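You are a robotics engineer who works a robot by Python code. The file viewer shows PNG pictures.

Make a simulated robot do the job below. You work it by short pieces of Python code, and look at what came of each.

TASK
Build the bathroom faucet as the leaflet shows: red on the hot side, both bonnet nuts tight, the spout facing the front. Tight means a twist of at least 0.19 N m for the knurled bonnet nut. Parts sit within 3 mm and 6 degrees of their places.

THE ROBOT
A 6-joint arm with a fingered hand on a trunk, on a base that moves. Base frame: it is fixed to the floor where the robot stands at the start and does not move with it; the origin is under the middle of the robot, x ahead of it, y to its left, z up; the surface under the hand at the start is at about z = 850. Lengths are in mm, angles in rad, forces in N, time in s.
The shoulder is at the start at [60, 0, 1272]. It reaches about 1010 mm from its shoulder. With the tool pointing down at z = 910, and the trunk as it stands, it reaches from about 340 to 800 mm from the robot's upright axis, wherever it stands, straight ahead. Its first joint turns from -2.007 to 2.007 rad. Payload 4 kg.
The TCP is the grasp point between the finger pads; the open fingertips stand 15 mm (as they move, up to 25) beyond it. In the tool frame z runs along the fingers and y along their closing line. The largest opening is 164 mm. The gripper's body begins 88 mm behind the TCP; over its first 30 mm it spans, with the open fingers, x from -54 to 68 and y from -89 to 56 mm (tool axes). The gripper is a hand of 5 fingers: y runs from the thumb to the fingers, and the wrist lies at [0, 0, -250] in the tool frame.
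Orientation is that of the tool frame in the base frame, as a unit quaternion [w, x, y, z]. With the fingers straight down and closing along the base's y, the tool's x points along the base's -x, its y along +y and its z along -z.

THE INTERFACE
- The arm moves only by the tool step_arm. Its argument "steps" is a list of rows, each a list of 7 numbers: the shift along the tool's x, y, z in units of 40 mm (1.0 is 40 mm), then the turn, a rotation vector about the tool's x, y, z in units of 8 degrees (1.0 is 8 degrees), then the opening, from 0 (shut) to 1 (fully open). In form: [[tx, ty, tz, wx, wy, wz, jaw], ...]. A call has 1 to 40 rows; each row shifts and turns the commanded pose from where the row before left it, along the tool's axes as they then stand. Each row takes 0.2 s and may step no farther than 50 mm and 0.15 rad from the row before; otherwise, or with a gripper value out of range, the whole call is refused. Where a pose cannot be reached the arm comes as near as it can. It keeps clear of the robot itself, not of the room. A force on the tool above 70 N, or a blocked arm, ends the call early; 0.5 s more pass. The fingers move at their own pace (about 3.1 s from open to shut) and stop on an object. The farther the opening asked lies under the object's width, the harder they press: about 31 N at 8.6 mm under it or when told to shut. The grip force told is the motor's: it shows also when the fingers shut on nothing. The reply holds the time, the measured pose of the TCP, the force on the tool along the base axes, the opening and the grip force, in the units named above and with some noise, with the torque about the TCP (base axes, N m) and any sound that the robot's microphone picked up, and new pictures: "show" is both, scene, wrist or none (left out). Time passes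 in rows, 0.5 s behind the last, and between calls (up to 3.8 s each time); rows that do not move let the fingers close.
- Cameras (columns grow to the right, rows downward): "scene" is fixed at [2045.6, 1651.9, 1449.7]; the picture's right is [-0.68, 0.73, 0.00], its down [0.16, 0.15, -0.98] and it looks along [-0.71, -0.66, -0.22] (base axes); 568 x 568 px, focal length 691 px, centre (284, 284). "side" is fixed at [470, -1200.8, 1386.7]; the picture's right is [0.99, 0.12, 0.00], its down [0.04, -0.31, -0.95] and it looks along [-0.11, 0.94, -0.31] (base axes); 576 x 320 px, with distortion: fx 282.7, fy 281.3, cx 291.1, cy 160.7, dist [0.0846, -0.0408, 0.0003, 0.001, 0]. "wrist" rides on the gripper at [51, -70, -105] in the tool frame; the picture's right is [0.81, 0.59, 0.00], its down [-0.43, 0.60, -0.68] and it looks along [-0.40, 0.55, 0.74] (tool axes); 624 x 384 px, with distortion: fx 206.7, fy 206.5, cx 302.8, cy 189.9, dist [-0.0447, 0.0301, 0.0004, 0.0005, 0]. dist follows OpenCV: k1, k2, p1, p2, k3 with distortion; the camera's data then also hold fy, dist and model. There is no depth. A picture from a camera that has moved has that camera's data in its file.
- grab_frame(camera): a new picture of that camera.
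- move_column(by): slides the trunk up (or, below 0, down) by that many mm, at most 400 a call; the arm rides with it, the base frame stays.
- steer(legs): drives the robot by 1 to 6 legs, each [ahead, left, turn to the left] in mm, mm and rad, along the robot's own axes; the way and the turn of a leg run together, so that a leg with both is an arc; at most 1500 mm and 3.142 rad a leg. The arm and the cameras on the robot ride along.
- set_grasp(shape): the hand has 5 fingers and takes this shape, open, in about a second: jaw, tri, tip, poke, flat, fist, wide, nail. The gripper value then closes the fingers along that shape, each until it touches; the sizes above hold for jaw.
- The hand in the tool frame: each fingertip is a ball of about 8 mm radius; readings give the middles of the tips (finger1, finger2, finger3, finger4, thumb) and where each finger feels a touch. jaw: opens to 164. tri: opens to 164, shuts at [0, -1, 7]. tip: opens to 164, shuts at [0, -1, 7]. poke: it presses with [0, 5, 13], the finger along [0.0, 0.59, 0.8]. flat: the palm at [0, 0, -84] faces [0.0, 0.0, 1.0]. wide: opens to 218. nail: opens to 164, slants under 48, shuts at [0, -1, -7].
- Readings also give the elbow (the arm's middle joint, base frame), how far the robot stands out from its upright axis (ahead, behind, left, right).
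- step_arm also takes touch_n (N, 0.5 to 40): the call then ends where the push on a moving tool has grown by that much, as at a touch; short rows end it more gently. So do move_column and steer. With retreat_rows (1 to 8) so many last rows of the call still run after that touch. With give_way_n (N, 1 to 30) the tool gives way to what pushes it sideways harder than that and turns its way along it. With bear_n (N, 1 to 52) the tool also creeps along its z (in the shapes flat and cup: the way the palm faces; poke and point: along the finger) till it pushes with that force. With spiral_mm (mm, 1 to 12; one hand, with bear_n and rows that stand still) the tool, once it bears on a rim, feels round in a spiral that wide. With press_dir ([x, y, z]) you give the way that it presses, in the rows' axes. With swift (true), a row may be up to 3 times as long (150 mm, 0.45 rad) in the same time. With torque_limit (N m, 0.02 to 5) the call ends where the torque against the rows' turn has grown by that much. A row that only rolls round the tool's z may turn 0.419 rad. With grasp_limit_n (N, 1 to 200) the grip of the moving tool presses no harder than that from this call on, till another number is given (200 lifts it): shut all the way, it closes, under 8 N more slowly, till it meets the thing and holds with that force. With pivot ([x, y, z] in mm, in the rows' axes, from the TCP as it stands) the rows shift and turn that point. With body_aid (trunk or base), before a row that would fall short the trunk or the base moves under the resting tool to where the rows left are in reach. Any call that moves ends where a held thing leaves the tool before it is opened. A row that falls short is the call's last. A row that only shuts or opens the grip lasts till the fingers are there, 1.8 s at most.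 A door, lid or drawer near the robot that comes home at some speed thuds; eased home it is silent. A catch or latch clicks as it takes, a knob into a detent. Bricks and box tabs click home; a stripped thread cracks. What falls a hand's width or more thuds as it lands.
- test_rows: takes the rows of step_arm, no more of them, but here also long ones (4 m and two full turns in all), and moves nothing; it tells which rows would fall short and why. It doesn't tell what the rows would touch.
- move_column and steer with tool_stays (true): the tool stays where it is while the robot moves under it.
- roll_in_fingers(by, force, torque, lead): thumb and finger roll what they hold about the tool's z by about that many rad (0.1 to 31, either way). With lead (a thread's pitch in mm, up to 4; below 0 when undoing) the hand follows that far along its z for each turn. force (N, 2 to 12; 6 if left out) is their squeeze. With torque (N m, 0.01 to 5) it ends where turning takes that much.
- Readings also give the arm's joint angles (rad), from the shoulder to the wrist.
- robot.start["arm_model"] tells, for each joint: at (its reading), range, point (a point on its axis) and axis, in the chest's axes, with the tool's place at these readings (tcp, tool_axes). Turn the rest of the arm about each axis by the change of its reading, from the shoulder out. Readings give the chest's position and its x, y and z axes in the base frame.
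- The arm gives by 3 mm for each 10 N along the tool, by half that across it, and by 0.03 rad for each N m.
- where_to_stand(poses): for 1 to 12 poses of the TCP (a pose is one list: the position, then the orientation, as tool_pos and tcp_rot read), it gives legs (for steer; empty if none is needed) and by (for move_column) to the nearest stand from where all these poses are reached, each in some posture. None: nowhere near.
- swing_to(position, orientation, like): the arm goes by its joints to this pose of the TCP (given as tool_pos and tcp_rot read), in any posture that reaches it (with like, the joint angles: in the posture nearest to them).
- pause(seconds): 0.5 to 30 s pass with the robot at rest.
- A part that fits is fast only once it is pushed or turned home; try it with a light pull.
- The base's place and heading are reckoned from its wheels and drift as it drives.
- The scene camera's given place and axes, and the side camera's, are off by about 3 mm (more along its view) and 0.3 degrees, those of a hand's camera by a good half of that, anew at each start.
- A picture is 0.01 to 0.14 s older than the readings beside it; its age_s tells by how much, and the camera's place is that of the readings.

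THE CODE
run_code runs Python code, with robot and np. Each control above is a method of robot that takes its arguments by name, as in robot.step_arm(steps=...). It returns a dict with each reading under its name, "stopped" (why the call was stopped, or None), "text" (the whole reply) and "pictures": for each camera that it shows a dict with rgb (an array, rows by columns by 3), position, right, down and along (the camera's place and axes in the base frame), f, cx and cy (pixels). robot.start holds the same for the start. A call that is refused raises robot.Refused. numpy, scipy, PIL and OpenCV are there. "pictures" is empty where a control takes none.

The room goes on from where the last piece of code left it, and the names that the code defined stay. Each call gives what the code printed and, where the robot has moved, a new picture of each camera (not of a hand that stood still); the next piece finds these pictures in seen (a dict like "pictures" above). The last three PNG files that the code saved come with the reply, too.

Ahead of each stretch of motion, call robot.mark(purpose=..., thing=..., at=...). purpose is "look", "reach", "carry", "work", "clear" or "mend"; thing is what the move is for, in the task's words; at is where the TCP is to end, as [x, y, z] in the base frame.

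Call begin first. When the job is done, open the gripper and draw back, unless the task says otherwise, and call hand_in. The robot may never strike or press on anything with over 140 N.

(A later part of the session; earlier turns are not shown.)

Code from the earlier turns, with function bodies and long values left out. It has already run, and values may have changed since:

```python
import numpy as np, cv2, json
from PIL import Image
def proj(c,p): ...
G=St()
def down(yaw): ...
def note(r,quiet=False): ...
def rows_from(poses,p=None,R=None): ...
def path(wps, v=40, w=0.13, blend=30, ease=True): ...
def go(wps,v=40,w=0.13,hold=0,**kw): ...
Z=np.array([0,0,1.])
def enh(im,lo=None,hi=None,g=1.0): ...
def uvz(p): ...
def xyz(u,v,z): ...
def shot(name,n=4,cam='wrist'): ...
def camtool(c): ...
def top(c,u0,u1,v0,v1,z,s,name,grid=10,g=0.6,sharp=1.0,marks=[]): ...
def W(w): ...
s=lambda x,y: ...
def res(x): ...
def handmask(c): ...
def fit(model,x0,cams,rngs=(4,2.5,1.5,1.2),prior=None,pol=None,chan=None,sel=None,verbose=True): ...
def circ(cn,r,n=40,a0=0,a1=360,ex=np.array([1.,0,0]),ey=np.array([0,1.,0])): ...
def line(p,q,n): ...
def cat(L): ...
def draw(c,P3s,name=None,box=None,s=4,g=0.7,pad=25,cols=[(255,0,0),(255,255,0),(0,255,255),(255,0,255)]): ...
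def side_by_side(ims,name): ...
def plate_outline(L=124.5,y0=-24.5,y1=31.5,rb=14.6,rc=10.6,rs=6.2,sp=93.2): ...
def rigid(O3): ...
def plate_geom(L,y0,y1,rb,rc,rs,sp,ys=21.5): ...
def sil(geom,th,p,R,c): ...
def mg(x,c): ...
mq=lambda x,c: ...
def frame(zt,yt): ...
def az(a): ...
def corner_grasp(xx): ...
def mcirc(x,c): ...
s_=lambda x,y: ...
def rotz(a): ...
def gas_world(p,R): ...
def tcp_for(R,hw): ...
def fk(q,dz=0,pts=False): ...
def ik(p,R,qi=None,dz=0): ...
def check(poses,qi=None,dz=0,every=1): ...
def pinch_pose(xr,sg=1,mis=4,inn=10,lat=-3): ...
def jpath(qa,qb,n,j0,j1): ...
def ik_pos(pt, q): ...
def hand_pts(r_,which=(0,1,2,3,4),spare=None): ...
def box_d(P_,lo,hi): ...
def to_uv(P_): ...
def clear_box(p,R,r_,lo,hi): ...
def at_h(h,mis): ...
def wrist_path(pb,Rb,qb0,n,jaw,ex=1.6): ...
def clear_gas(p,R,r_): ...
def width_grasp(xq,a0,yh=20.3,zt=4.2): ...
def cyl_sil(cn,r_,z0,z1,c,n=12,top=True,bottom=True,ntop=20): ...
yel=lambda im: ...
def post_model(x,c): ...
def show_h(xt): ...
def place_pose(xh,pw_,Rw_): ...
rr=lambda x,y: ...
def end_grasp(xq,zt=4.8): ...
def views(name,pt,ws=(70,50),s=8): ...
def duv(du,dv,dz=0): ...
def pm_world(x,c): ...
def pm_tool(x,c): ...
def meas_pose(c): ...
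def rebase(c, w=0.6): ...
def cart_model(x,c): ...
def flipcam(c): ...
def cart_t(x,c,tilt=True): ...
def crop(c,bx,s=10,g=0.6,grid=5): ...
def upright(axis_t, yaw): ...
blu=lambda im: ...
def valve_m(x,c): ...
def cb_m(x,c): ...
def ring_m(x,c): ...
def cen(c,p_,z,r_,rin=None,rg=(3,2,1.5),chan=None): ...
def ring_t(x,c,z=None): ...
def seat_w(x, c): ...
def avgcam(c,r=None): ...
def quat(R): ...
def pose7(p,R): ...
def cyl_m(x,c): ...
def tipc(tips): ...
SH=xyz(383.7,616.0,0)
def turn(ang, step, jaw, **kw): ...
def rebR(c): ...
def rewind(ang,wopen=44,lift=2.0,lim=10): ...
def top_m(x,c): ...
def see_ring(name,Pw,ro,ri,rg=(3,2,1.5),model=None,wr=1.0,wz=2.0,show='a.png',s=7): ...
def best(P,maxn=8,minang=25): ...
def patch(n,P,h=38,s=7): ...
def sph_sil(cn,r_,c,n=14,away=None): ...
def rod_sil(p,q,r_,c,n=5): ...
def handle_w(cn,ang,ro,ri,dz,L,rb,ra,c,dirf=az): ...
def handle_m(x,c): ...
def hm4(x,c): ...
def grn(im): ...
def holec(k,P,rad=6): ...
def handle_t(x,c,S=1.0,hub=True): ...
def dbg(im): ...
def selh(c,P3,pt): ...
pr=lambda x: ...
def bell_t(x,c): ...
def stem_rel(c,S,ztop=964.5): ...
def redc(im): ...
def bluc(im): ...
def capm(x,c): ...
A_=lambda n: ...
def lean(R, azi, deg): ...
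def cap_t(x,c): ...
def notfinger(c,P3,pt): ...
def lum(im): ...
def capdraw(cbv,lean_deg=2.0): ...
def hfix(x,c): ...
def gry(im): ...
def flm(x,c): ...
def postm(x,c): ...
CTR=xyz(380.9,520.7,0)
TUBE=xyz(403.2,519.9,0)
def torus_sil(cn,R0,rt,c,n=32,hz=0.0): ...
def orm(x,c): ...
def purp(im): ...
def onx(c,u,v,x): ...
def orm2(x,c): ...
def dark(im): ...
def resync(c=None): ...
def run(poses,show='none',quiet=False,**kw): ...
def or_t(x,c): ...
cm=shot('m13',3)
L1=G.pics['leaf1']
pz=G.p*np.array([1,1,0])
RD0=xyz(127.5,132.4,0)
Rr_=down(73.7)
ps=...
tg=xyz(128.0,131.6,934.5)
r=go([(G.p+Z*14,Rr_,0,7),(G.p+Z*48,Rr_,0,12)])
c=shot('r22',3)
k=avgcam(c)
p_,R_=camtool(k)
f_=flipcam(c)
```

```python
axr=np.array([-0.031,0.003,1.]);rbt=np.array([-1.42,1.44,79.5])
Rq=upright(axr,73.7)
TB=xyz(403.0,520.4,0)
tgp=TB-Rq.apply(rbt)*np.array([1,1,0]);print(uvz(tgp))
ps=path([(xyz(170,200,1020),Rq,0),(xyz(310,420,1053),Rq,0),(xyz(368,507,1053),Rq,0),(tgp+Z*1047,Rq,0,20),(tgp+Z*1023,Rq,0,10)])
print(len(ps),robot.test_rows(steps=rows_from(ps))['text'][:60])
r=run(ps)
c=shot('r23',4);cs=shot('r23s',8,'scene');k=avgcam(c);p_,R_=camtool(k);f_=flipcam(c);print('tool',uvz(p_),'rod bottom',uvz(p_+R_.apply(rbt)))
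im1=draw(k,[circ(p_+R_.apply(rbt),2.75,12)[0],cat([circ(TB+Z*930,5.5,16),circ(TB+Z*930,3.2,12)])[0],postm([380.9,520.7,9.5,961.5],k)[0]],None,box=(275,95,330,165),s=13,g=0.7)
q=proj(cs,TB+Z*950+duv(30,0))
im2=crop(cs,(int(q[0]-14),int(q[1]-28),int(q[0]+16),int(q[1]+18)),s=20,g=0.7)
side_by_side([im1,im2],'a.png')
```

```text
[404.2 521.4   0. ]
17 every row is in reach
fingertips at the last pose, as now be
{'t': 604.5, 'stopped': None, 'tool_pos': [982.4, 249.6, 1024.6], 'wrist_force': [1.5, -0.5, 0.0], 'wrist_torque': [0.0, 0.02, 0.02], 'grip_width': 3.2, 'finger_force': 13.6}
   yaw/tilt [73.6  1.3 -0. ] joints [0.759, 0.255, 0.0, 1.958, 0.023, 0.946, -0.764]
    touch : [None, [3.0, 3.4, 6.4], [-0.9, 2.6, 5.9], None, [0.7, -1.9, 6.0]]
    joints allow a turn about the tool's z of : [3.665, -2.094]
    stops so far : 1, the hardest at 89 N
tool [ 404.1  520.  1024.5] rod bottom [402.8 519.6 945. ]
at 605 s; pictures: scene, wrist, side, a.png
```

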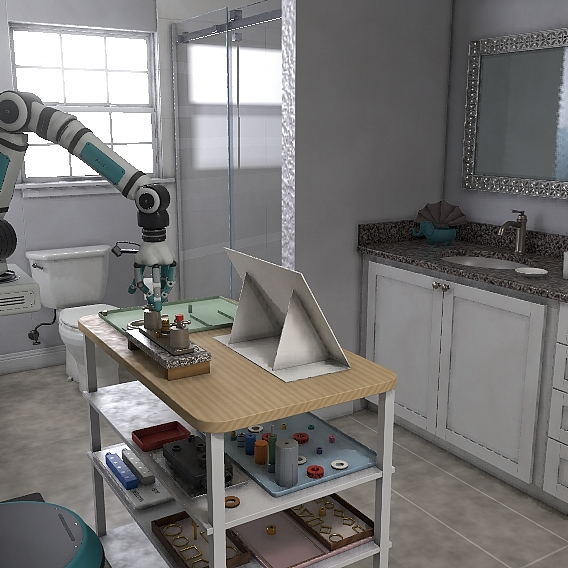

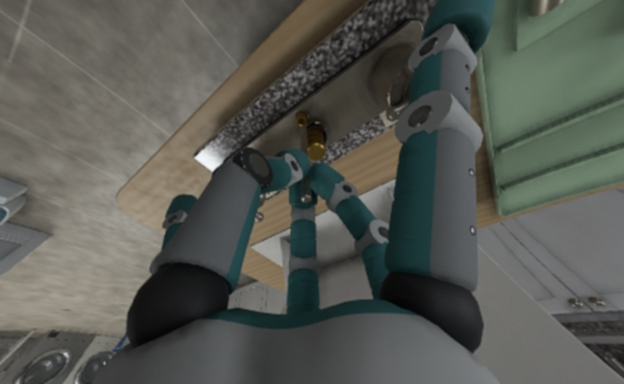

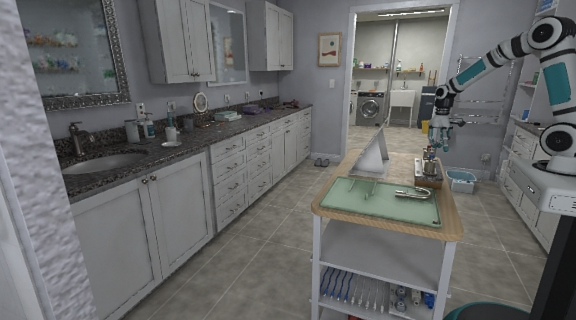

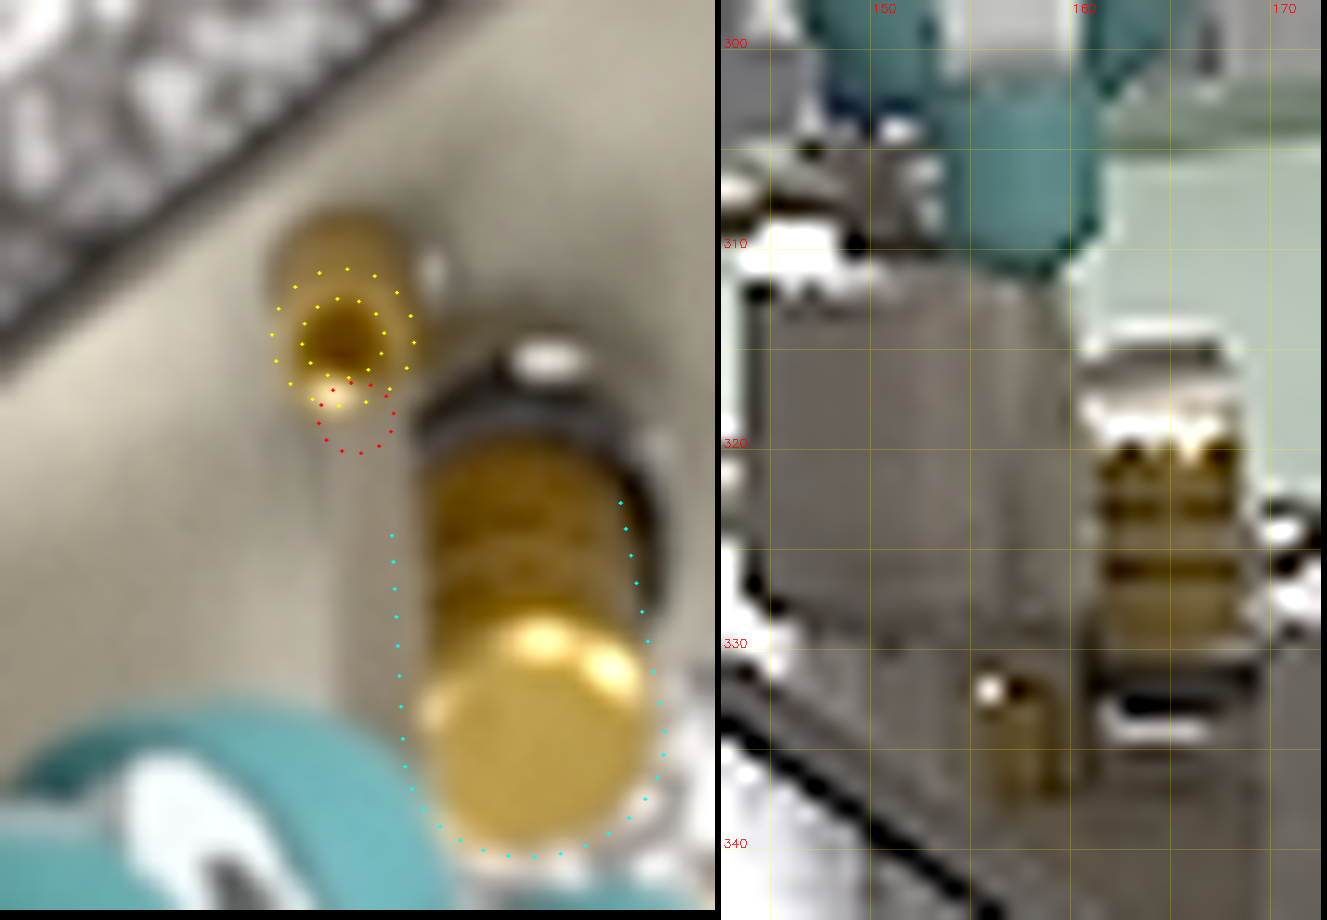

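```python
c8=shot('r23b',12)
def chroma(im): im=im.astype(np.float32);return (im[...,0]-im[...,1])/(im.sum(-1)/3+5)
def show1(a,box,s,lo=None,hi=None):
    x0,y0,x1,y1=box;g=enh(a[y0:y1,x0:x1],lo,hi);im=np.ascontiguousarray(np.dstack([cv2.resize(g,None,fx=s,fy=s,interpolation=cv2.INTER_CUBIC)]*3))
    for x in range((x0//5+1)*5,x1,5):
        X=int((x-x0+.5)*s-.5);cv2.line(im,(X,0),(X,8),(255,255,0),1);cv2.putText(im,str(x),(X-10,20),0,0.4,(255,0,0),1)
    for y in range((y0//5+1)*5,y1,5):
        Y=int((y-y0+.5)*s-.5);cv2.line(im,(0,Y),(8,Y),(255,255,0),1);cv2.putText(im,str(y),(9,Y+4),0,0.4,(255,0,0),1)
    return im
b=(290,108,316,156)
lum_=c8['rgbf'].mean(-1);lv=np.median(lum_[135:145,302:305])
im1=show1(lum_,b,16,lv*0.8,lv*1.3);im2=show1(chroma(c8['rgbf']),b,16,0.02,0.14)
a=G.pics['r20s']['rgbf'];b_=cs['rgbf'];b_=b_*(a[300:345,140:170].mean()/b_[300:345,140:170].mean())
im3=show1((b_-a).mean(-1),(148,308,168,342),22,-14,14)
side_by_side([im1,im2,im3],'a.png')
print(lum_[141,296:310].round(0),lum_[131,296:310].round(0))
l2=G.pics['r22']['rgbf'].mean(-1);print(l2[141,296:310].round(0),l2[131,296:310].round(0))
side_by_side([crop(G.pics['r22'],(292,170,318,210),s=16,g=0.7),crop(c8,(292,170,318,210),s=16,g=0.7)],'b.png')
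```

```text
[68. 67. 68. 66. 60. 53. 49. 47. 48. 48. 46. 37. 23. 19.] [51. 51. 49. 47. 51. 52. 50. 48. 48. 46. 37. 26. 21. 20.]
[104. 103. 102.  95.  80.  71.  71.  72.  72.  78.  92. 106. 111. 112.] [105. 104. 100.  89.  77.  72.  72.  72.  75.  85.  96. 103. 105. 105.]
at 605 s; pictures: a.png, b.png
```

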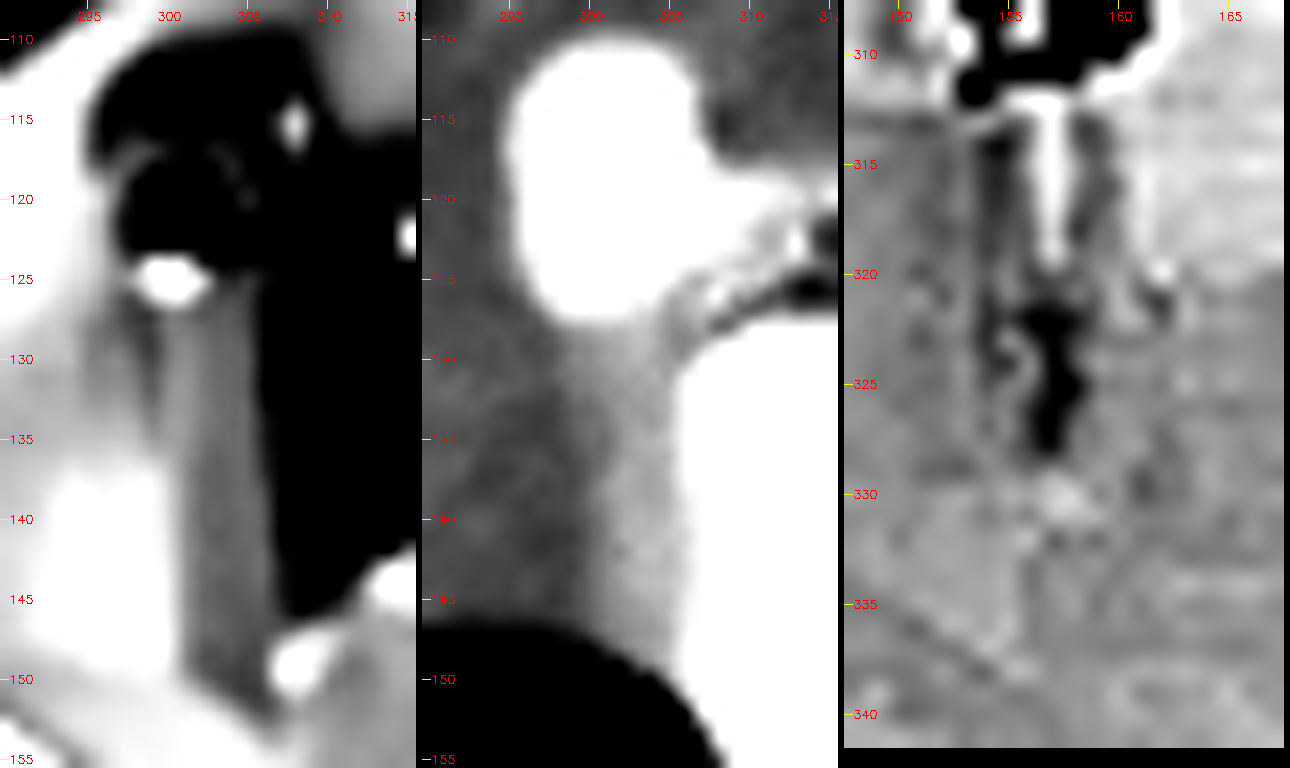

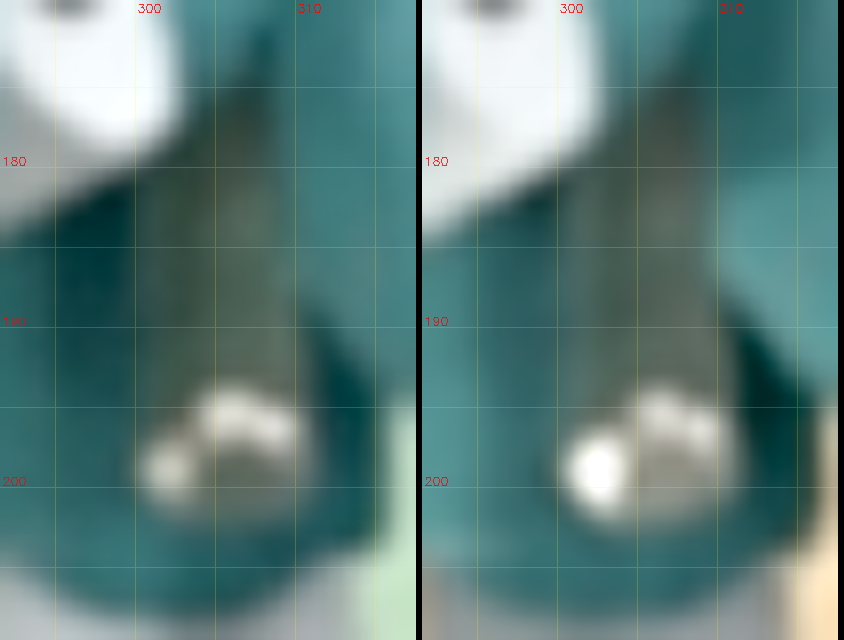

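```python
resync(c8)
p0=G.p*np.array([1,1,0])+duv(0.5,1.2)
r=go([(p0+Z*1015,Rq,0,4),(p0+Z*1003,Rq,0,2.5),(p0+Z*979,Rq,0,4)],touch_n=2)
print(uvz(G.p))
c=shot('r24',4);cs=shot('r24s',4,'scene');k=avgcam(c);p_,R_=camtool(k)
im1=draw(k,[cat([circ(TB+Z*930,5.5,16),circ(TB+Z*930,3.2,12)])[0],postm([380.9,520.7,9.5,961.5],k)[0]],None,box=(275,110,340,210),s=9,g=0.7)
im2=crop(cs,(int(q[0]-14),int(q[1]-28),int(q[0]+16),int(q[1]+18)),s=20,g=0.7)
side_by_side([im1,im2],'a.png')
```

```text
{'t': 606.6, 'stopped': "stopped in row 8: the force on the tool changed by as much as was asked; the commanded pose now lies on the row's line, as far along as the tool got", 'tool_pos': [983.8, 250.0, 1008.6], 'wrist_force': [-0.1, 0.4, 0.1], 'wrist_torque': [0.03, -0.04, 0.0], 'grip_width': 3.1, 'finger_force': 14.2}
   yaw/tilt [73.6  2.1 -0.1] joints [0.764, 0.288, 0.0, 1.96, 0.03, 0.922, -0.777]
    touch : [None, [2.2, 3.2, 5.7], [-1.1, 2.9, 6.5], None, [0.5, -2.0, 5.9]]
    joints allow a turn about the tool's z of : [3.665, -2.094]
    stops so far : 1, the hardest at 89 N
    stopped in row 8 : the force on the tool changed by as much as was asked; the commanded pose now lies on the row's line, as far along as the tool got
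[ 404.6  521.1 1008.6]
at 607 s; pictures: scene, wrist, side, a.png
```

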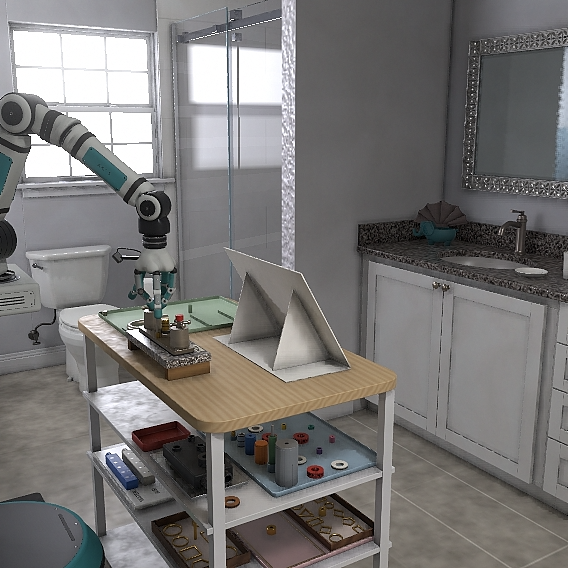

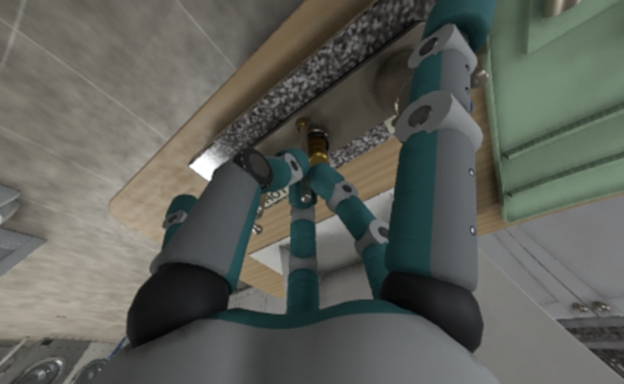

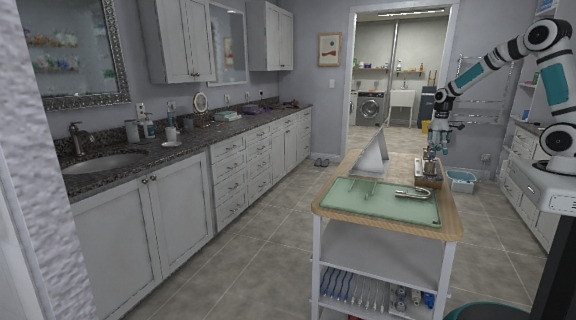

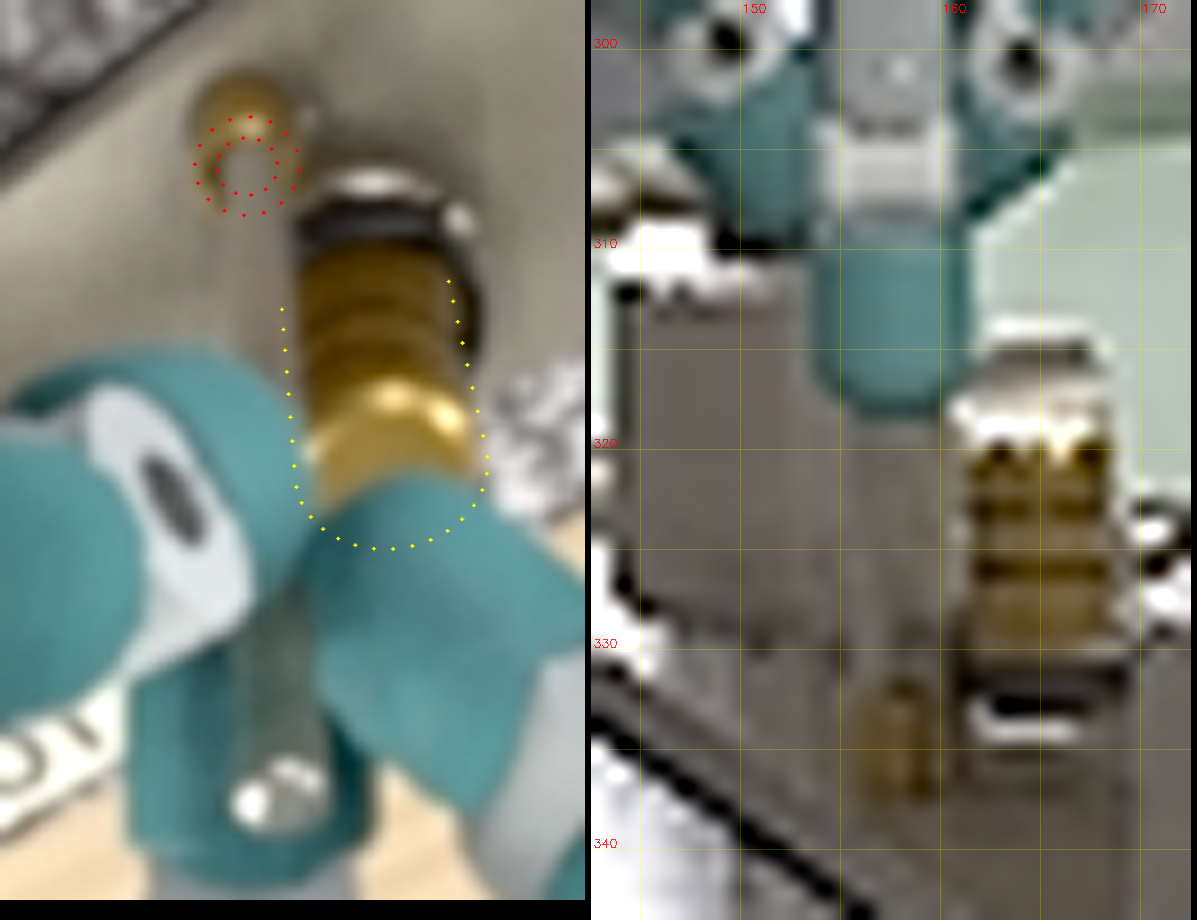

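```python
c8=shot('r25',12);b=(290,112,316,144)
im1=crop(c8,b,s=24,g=0.8,grid=2);im2=show1(chroma(c8['rgbf']),b,24,0.02,0.45)
side_by_side([im1,im2],'a.png')
np.set_printoptions(linewidth=200)
print(np.arange(294,311));ch=chroma(c8['rgbf'])
for yy in range(121,136): print(yy,(ch[yy,294:311]*100).round(0).astype(int))
```

```text
[294 295 296 297 298 299 300 301 302 303 304 305 306 307 308 309 310]
121 [ 5  6 10 17 24 27 30 32 33 31 29 25 20 16 11  8  7]
122 [ 5  7 12 20 25 29 31 31 29 28 28 27 23 18 12  8  7]
123 [ 5  7 13 19 25 28 27 24 22 21 25 27 25 20 13  9  8]
124 [ 5  8 14 20 25 26 26 22 19 19 23 27 25 20 16 11 10]
125 [ 5  8 14 21 25 26 25 22 20 20 22 24 24 20 17 14 11]
126 [ 5  7 14 20 26 28 22 16 15 16 18 20 20 19 17 15 14]
127 [ 5  8 13 20 26 24 16 11 10 11 14 16 19 19 20 18 16]
128 [ 6  8 13 20 29 21 12 10  9 10 11 15 18 20 22 20 17]
129 [ 6  9 13 20 28 20 12  9  9  9 10 13 17 20 22 19 15]
130 [ 6  8 12 18 24 20 12  9  9  9  9 12 16 19 20 17 12]
131 [ 6  8 11 15 19 20 12  9  9  9 10 11 15 16 16 13 12]
132 [ 6  7 10 14 17 19 14 10  9  9  9 10 12 13 13 13 14]
133 [ 6  7  9 12 14 15 12 10  9  9  9  9 10 11 12 13 14]
134 [ 6  6  7  9 11 12 10 10  9  9  9  9  9 11 14 14 11]
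135 [ 6  6  6  8  9 10  9  9  9 10  9  9  9  9 11 10  9]
at 607 s; pictures: a.png
```

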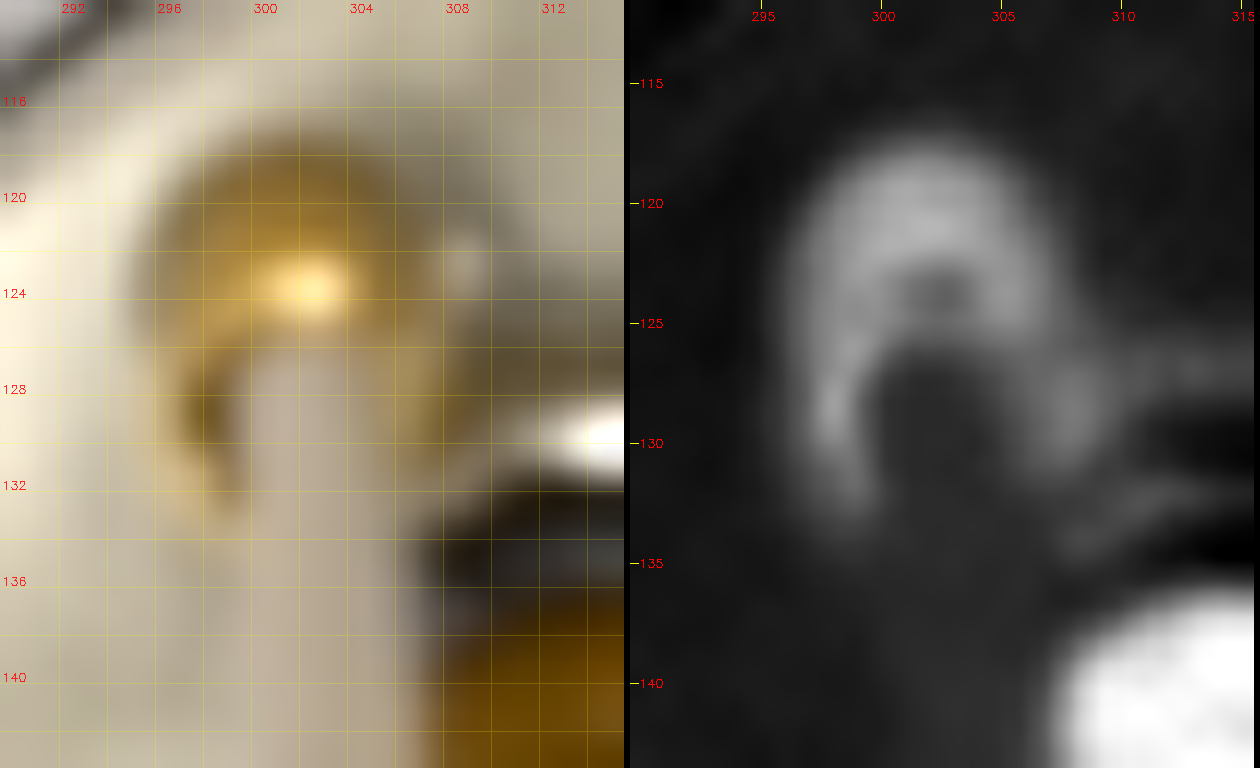

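```python
p0=G.p*np.array([1,1,0])
r=go([(p0+Z*1000,Rq,0,2.5),(p0+Z*980,Rq,0,4)],touch_n=4)
print(uvz(G.p))
c=shot('r26',4);cs=shot('r26s',4,'scene');k=avgcam(c);p_,R_=camtool(k)
im1=draw(k,[cat([circ(TB+Z*930,5.5,16),circ(TB+Z*930,3.2,12)])[0],postm([380.9,520.7,9.5,961.5],k)[0]],None,box=(275,110,340,210),s=9,g=0.7)
im2=crop(cs,(int(q[0]-14),int(q[1]-28),int(q[0]+16),int(q[1]+18)),s=20,g=0.7)
side_by_side([im1,im2],'a.png')
```

```text
{'t': 609.1, 'stopped': None, 'tool_pos': [984.2, 251.9, 979.6], 'wrist_force': [-1.3, 0.1, 1.3], 'wrist_torque': [-0.01, 0.01, 0.01], 'grip_width': 2.8, 'finger_force': 13.7}
   yaw/tilt [73.9  1.6 -0.1] joints [0.764, 0.332, 0.0, 1.983, 0.026, 0.85, -0.78]
    touch : [None, [3.2, 3.0, 5.7], [-1.3, 3.7, 6.3], None, [1.3, -3.0, 5.9]]
    joints allow a turn about the tool's z of : [3.665, -2.094]
    stops so far : 1, the hardest at 89 N
[404.6 521.1 980. ]
at 609 s; pictures: scene, wrist, side, a.png
```

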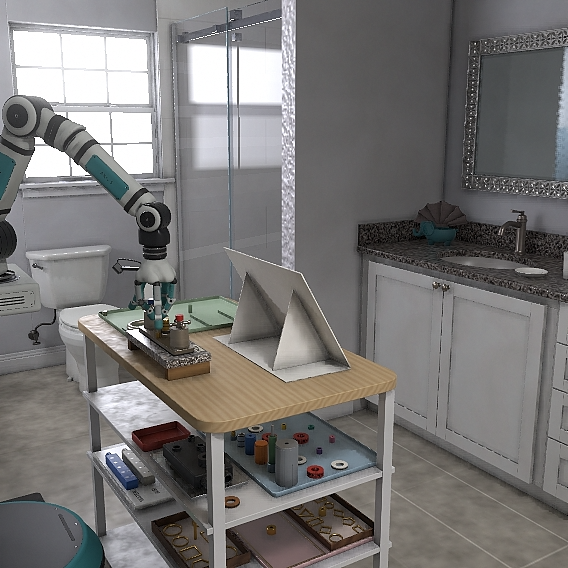

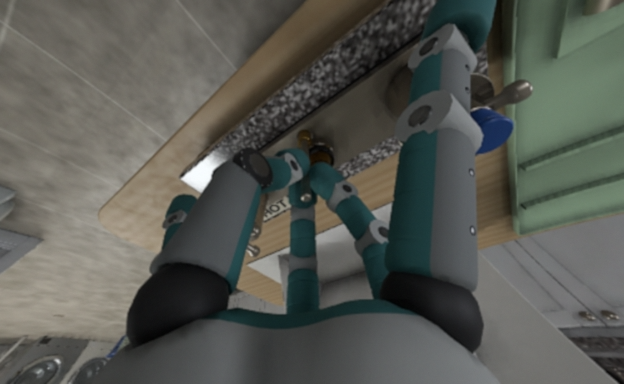

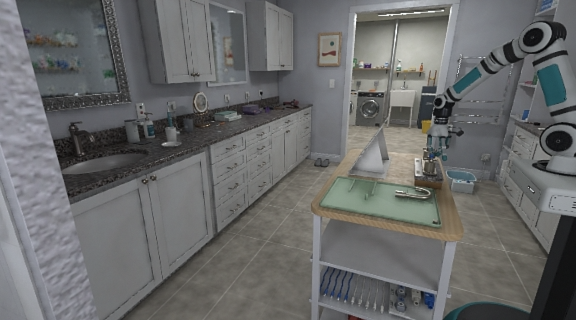

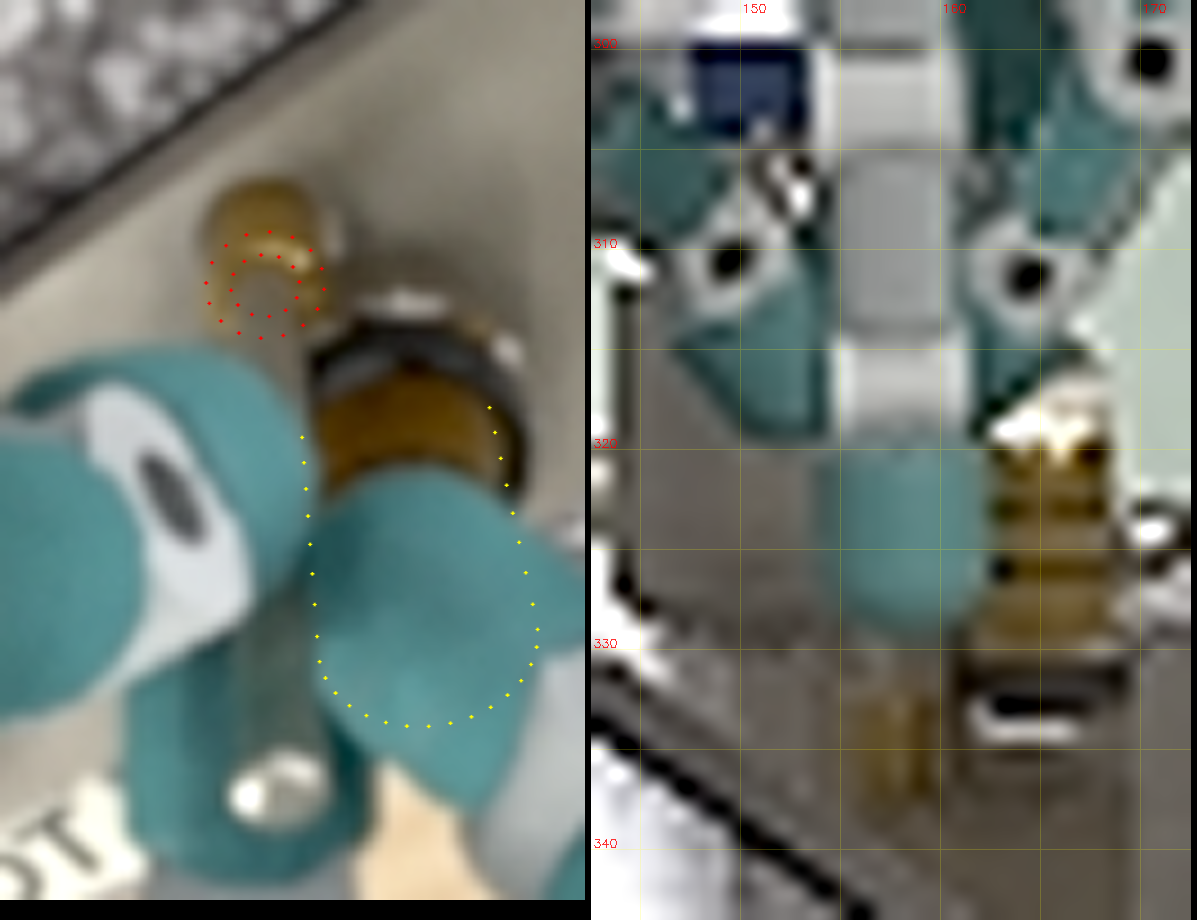

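```python
r=note(robot.pause(seconds=0.5));print(r['text'][:300])
Image.fromarray(crop(L1,(255,0,350,85),s=12,g=1.0,grid=50)[::-1,::-1].copy()).save('a.png')
Image.fromarray(crop(L1,(420,0,480,90),s=11,g=1.0,grid=50)[::-1,::-1].copy()).save('b.png')
```

```text
{'t': 609.6, 'stopped': None, 'tool_pos': [984.1, 251.6, 979.4], 'wrist_force': [-0.4, 0.4, 1.3], 'wrist_torque': [0.01, -0.01, 0.0], 'grip_width': 3.2, 'finger_force': 13.7}
   yaw/tilt [73.9  1.7 -0.2] joints [0.764, 0.332, 0.0, 1.981, 0.026, 0.85, -0.78]
    mean force : [-0.18, 0.53, 1.87]
    touch : [None, [3.8, 3.1, 6.6], [-1.1, 2.7, 5.8], None, [1.1, -3.0, 6.5]]
    stops so far : 1, the hardest at 89 N
t: 609.6
tool_pos: [984.1, 251.6, 979.4]
tcp_rot: [-0.011, -0.601, 0.799, -0.01]
wrist_force: [-0.4, 0.4, 1.3]
mean force: [-0.18, 0.53, 1.87]
wrist_torque: [0.01, -0.01, 0.0]
grip_width: 3.2
finger_force: 13.7
shape: tri
fingertips: [[94.5, -31.0, 3.2], [5.2, 7.0, 5.3], [-5.0, 6.3, 6.3], [-88.6, -2
at 610 s; pictures: scene, wrist, side, a.png, b.png
```

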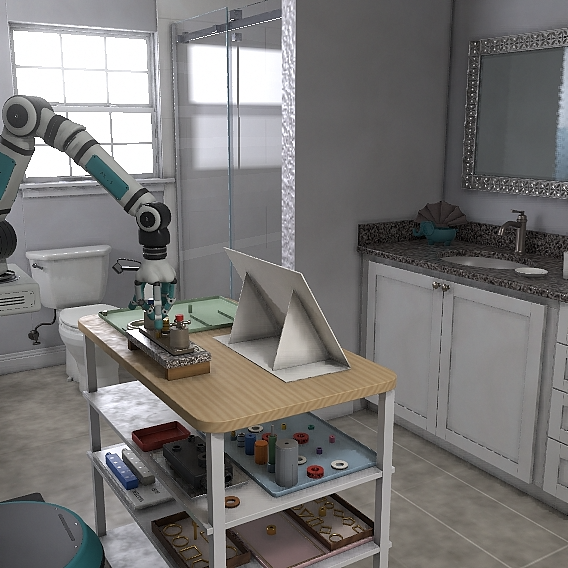

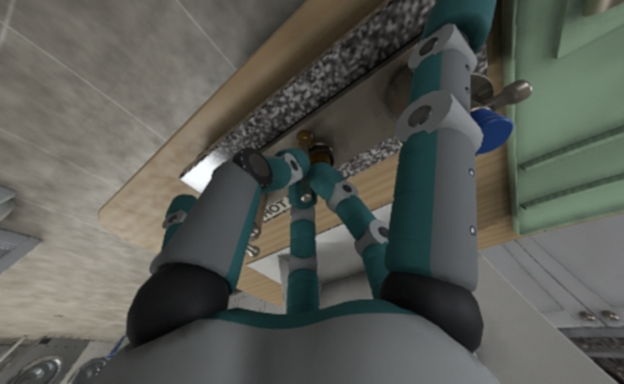

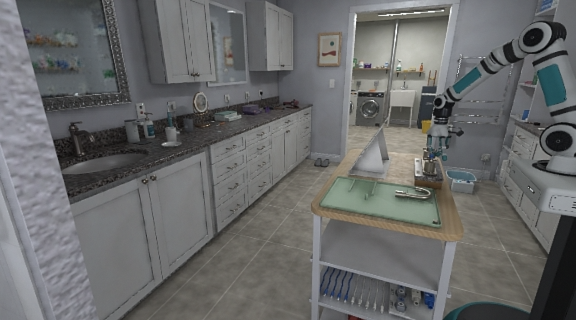

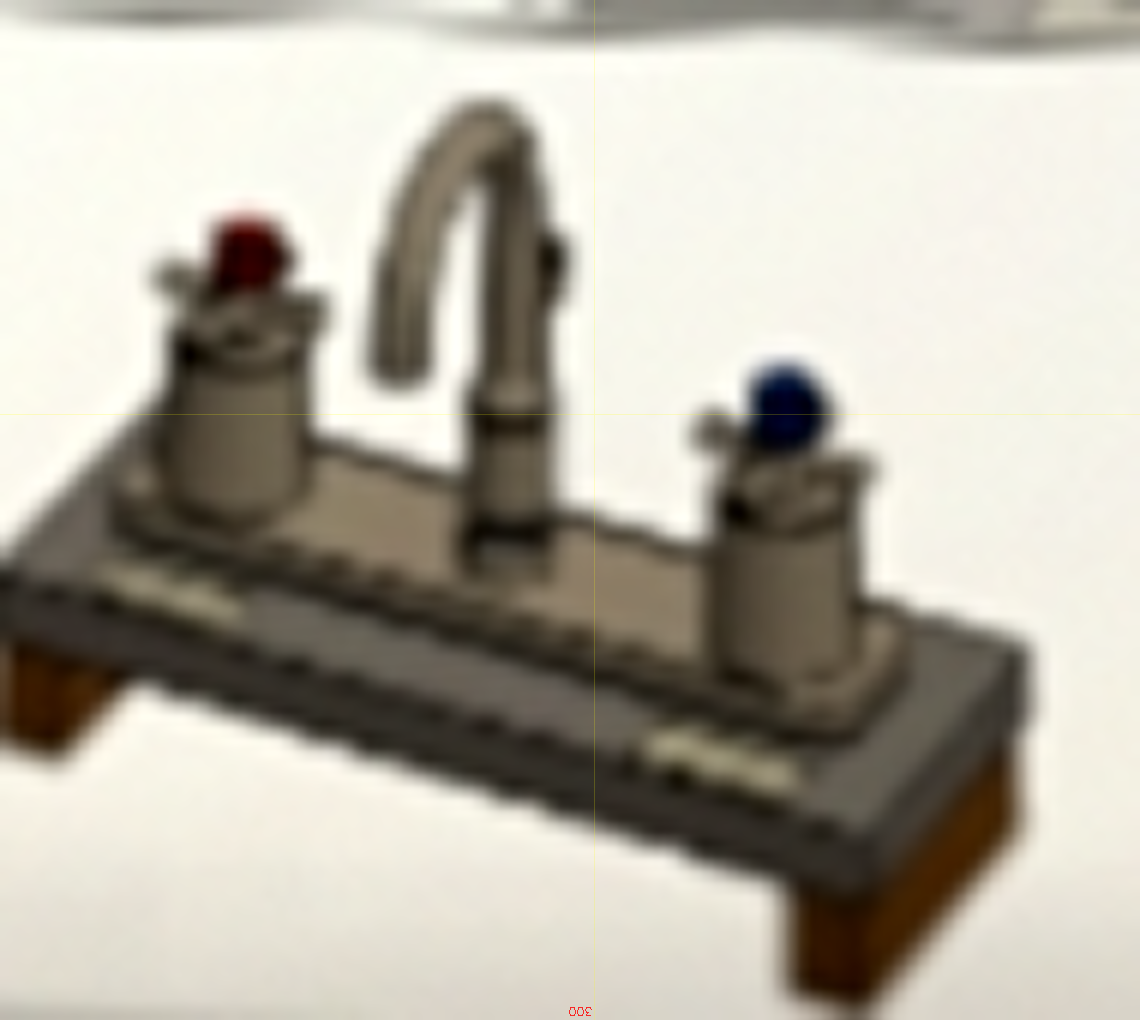

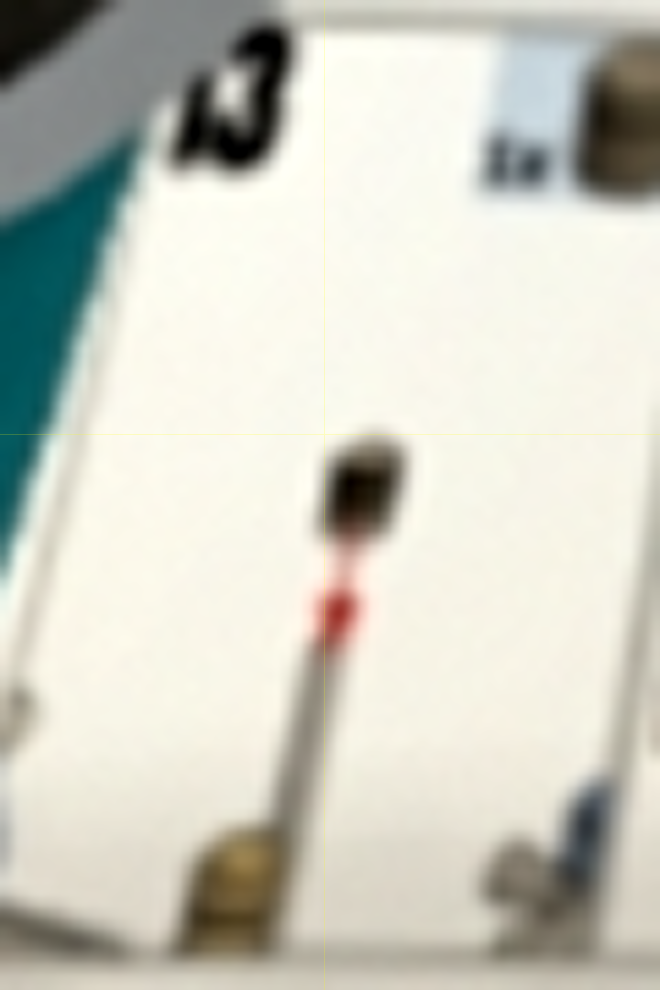

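```python
robot.mark(purpose='clear',thing='lift rod',at=[float(G.p[0]),float(G.p[1]),1025.])
r=run([(G.p.copy(),G.R,W(24))],grasp_limit_n=200,quiet=True);print(r['grip_width'],r.get('touch'),r['wrist_force'],uvz(r['tool_pos']),r.get('heard'))
cm=shot('r27',4);k=avgcam(cm);p_,R_=camtool(k)
im1=draw(k,[cat([circ(TB+Z*930,5.5,16),circ(TB+Z*930,3.2,12)])[0],cyl_sil(TB,2.75,932,997.5,k,n=10,bottom=False,ntop=10)[0]],None,box=(275,110,340,215),s=9,g=0.7)
side_by_side([im1,crop(G.pics['r26'],(275,110,340,215),s=9,g=0.7,grid=10)],'a.png')
```

```text
23.0 None [-0.4, -0.1, 0.6] [404.8 523.1 979.2] None
at 611 s; pictures: scene, wrist, side, a.png
```

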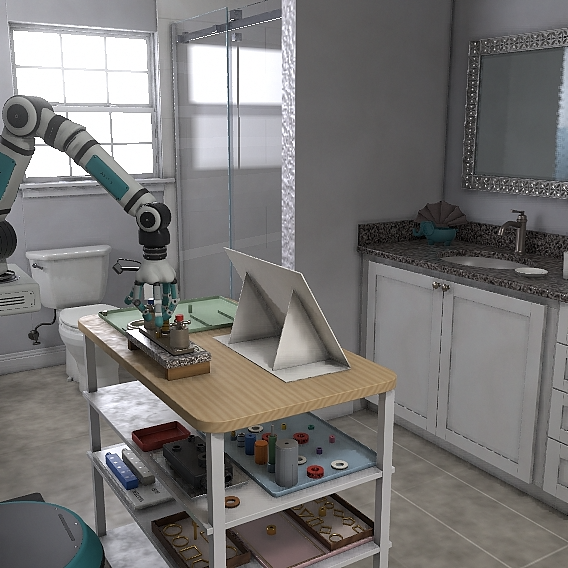

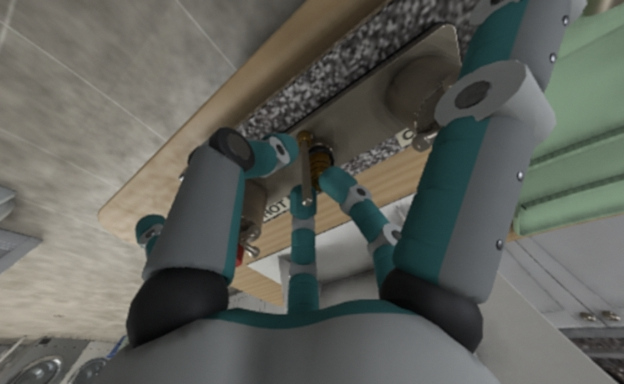

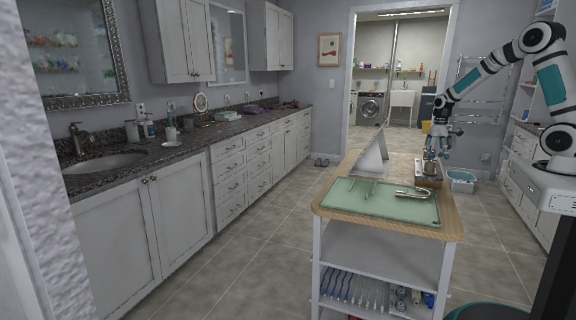

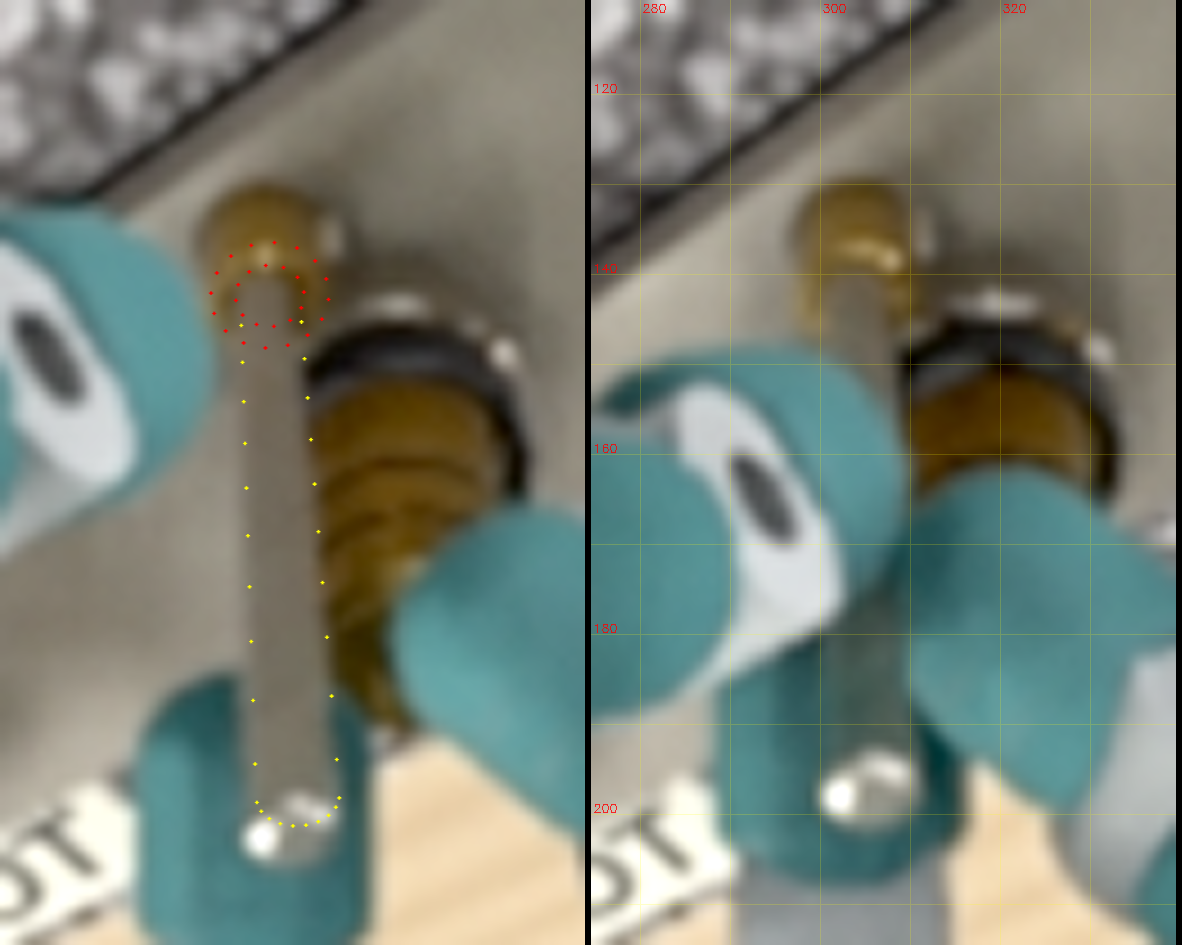

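```python
resync(cm);pz=G.p*np.array([1,1,0])
KN=xyz(375.4,17.3,870);Rk=down(15.7);tg=KN*np.array([1,1,0])+Z*880
robot.mark(purpose='reach',thing='knob',at=[float(v) for v in tg])
ps=path([(pz+duv(-2,0,1024),down(73.7),W(24),16),(xyz(392,330,1020),down(48),W(24)),(tg+duv(1,26,55),Rk,W(24)),(tg+Z*26,Rk,W(24),13)])
print(len(ps),robot.test_rows(steps=rows_from(ps))['text'][:60])
r=run(ps)
c,cs=views('n10',CTR+Z*965+duv(30,0),ws=(45,32),s=12)
k=avgcam(c);p_,R_=camtool(k);print('tool',uvz(p_))
im1=draw(k,[cyl_sil(KN,8,855,870,k)[0],circ(KN,8,20)[0]],None,s=10,pad=22,g=0.8)
side_by_side([im1,top(k,345,405,-15,45,863,10,None)],'c.png')
```

```text
20 every row is in reach
fingertips at the last pose, as now be
{'t': 616.1, 'stopped': None, 'tool_pos': [830.2, -230.5, 906.0], 'wrist_force': [-0.6, -0.9, -0.5], 'wrist_torque': [0.0, 0.01, 0.0], 'grip_width': 23.2, 'finger_force': 0.1}
   yaw/tilt [16.1 -0.1 -0.2] joints [-0.466, 0.33, 0.0, 2.243, 0.009, 0.571, 1.473]
    joints allow a turn about the tool's z of : [1.396, -4.363]
    stops so far : 1, the hardest at 89 N
tool [375.2  16.9 905.4]
at 616 s; pictures: scene, wrist, side, a.png, b.png, c.png
```

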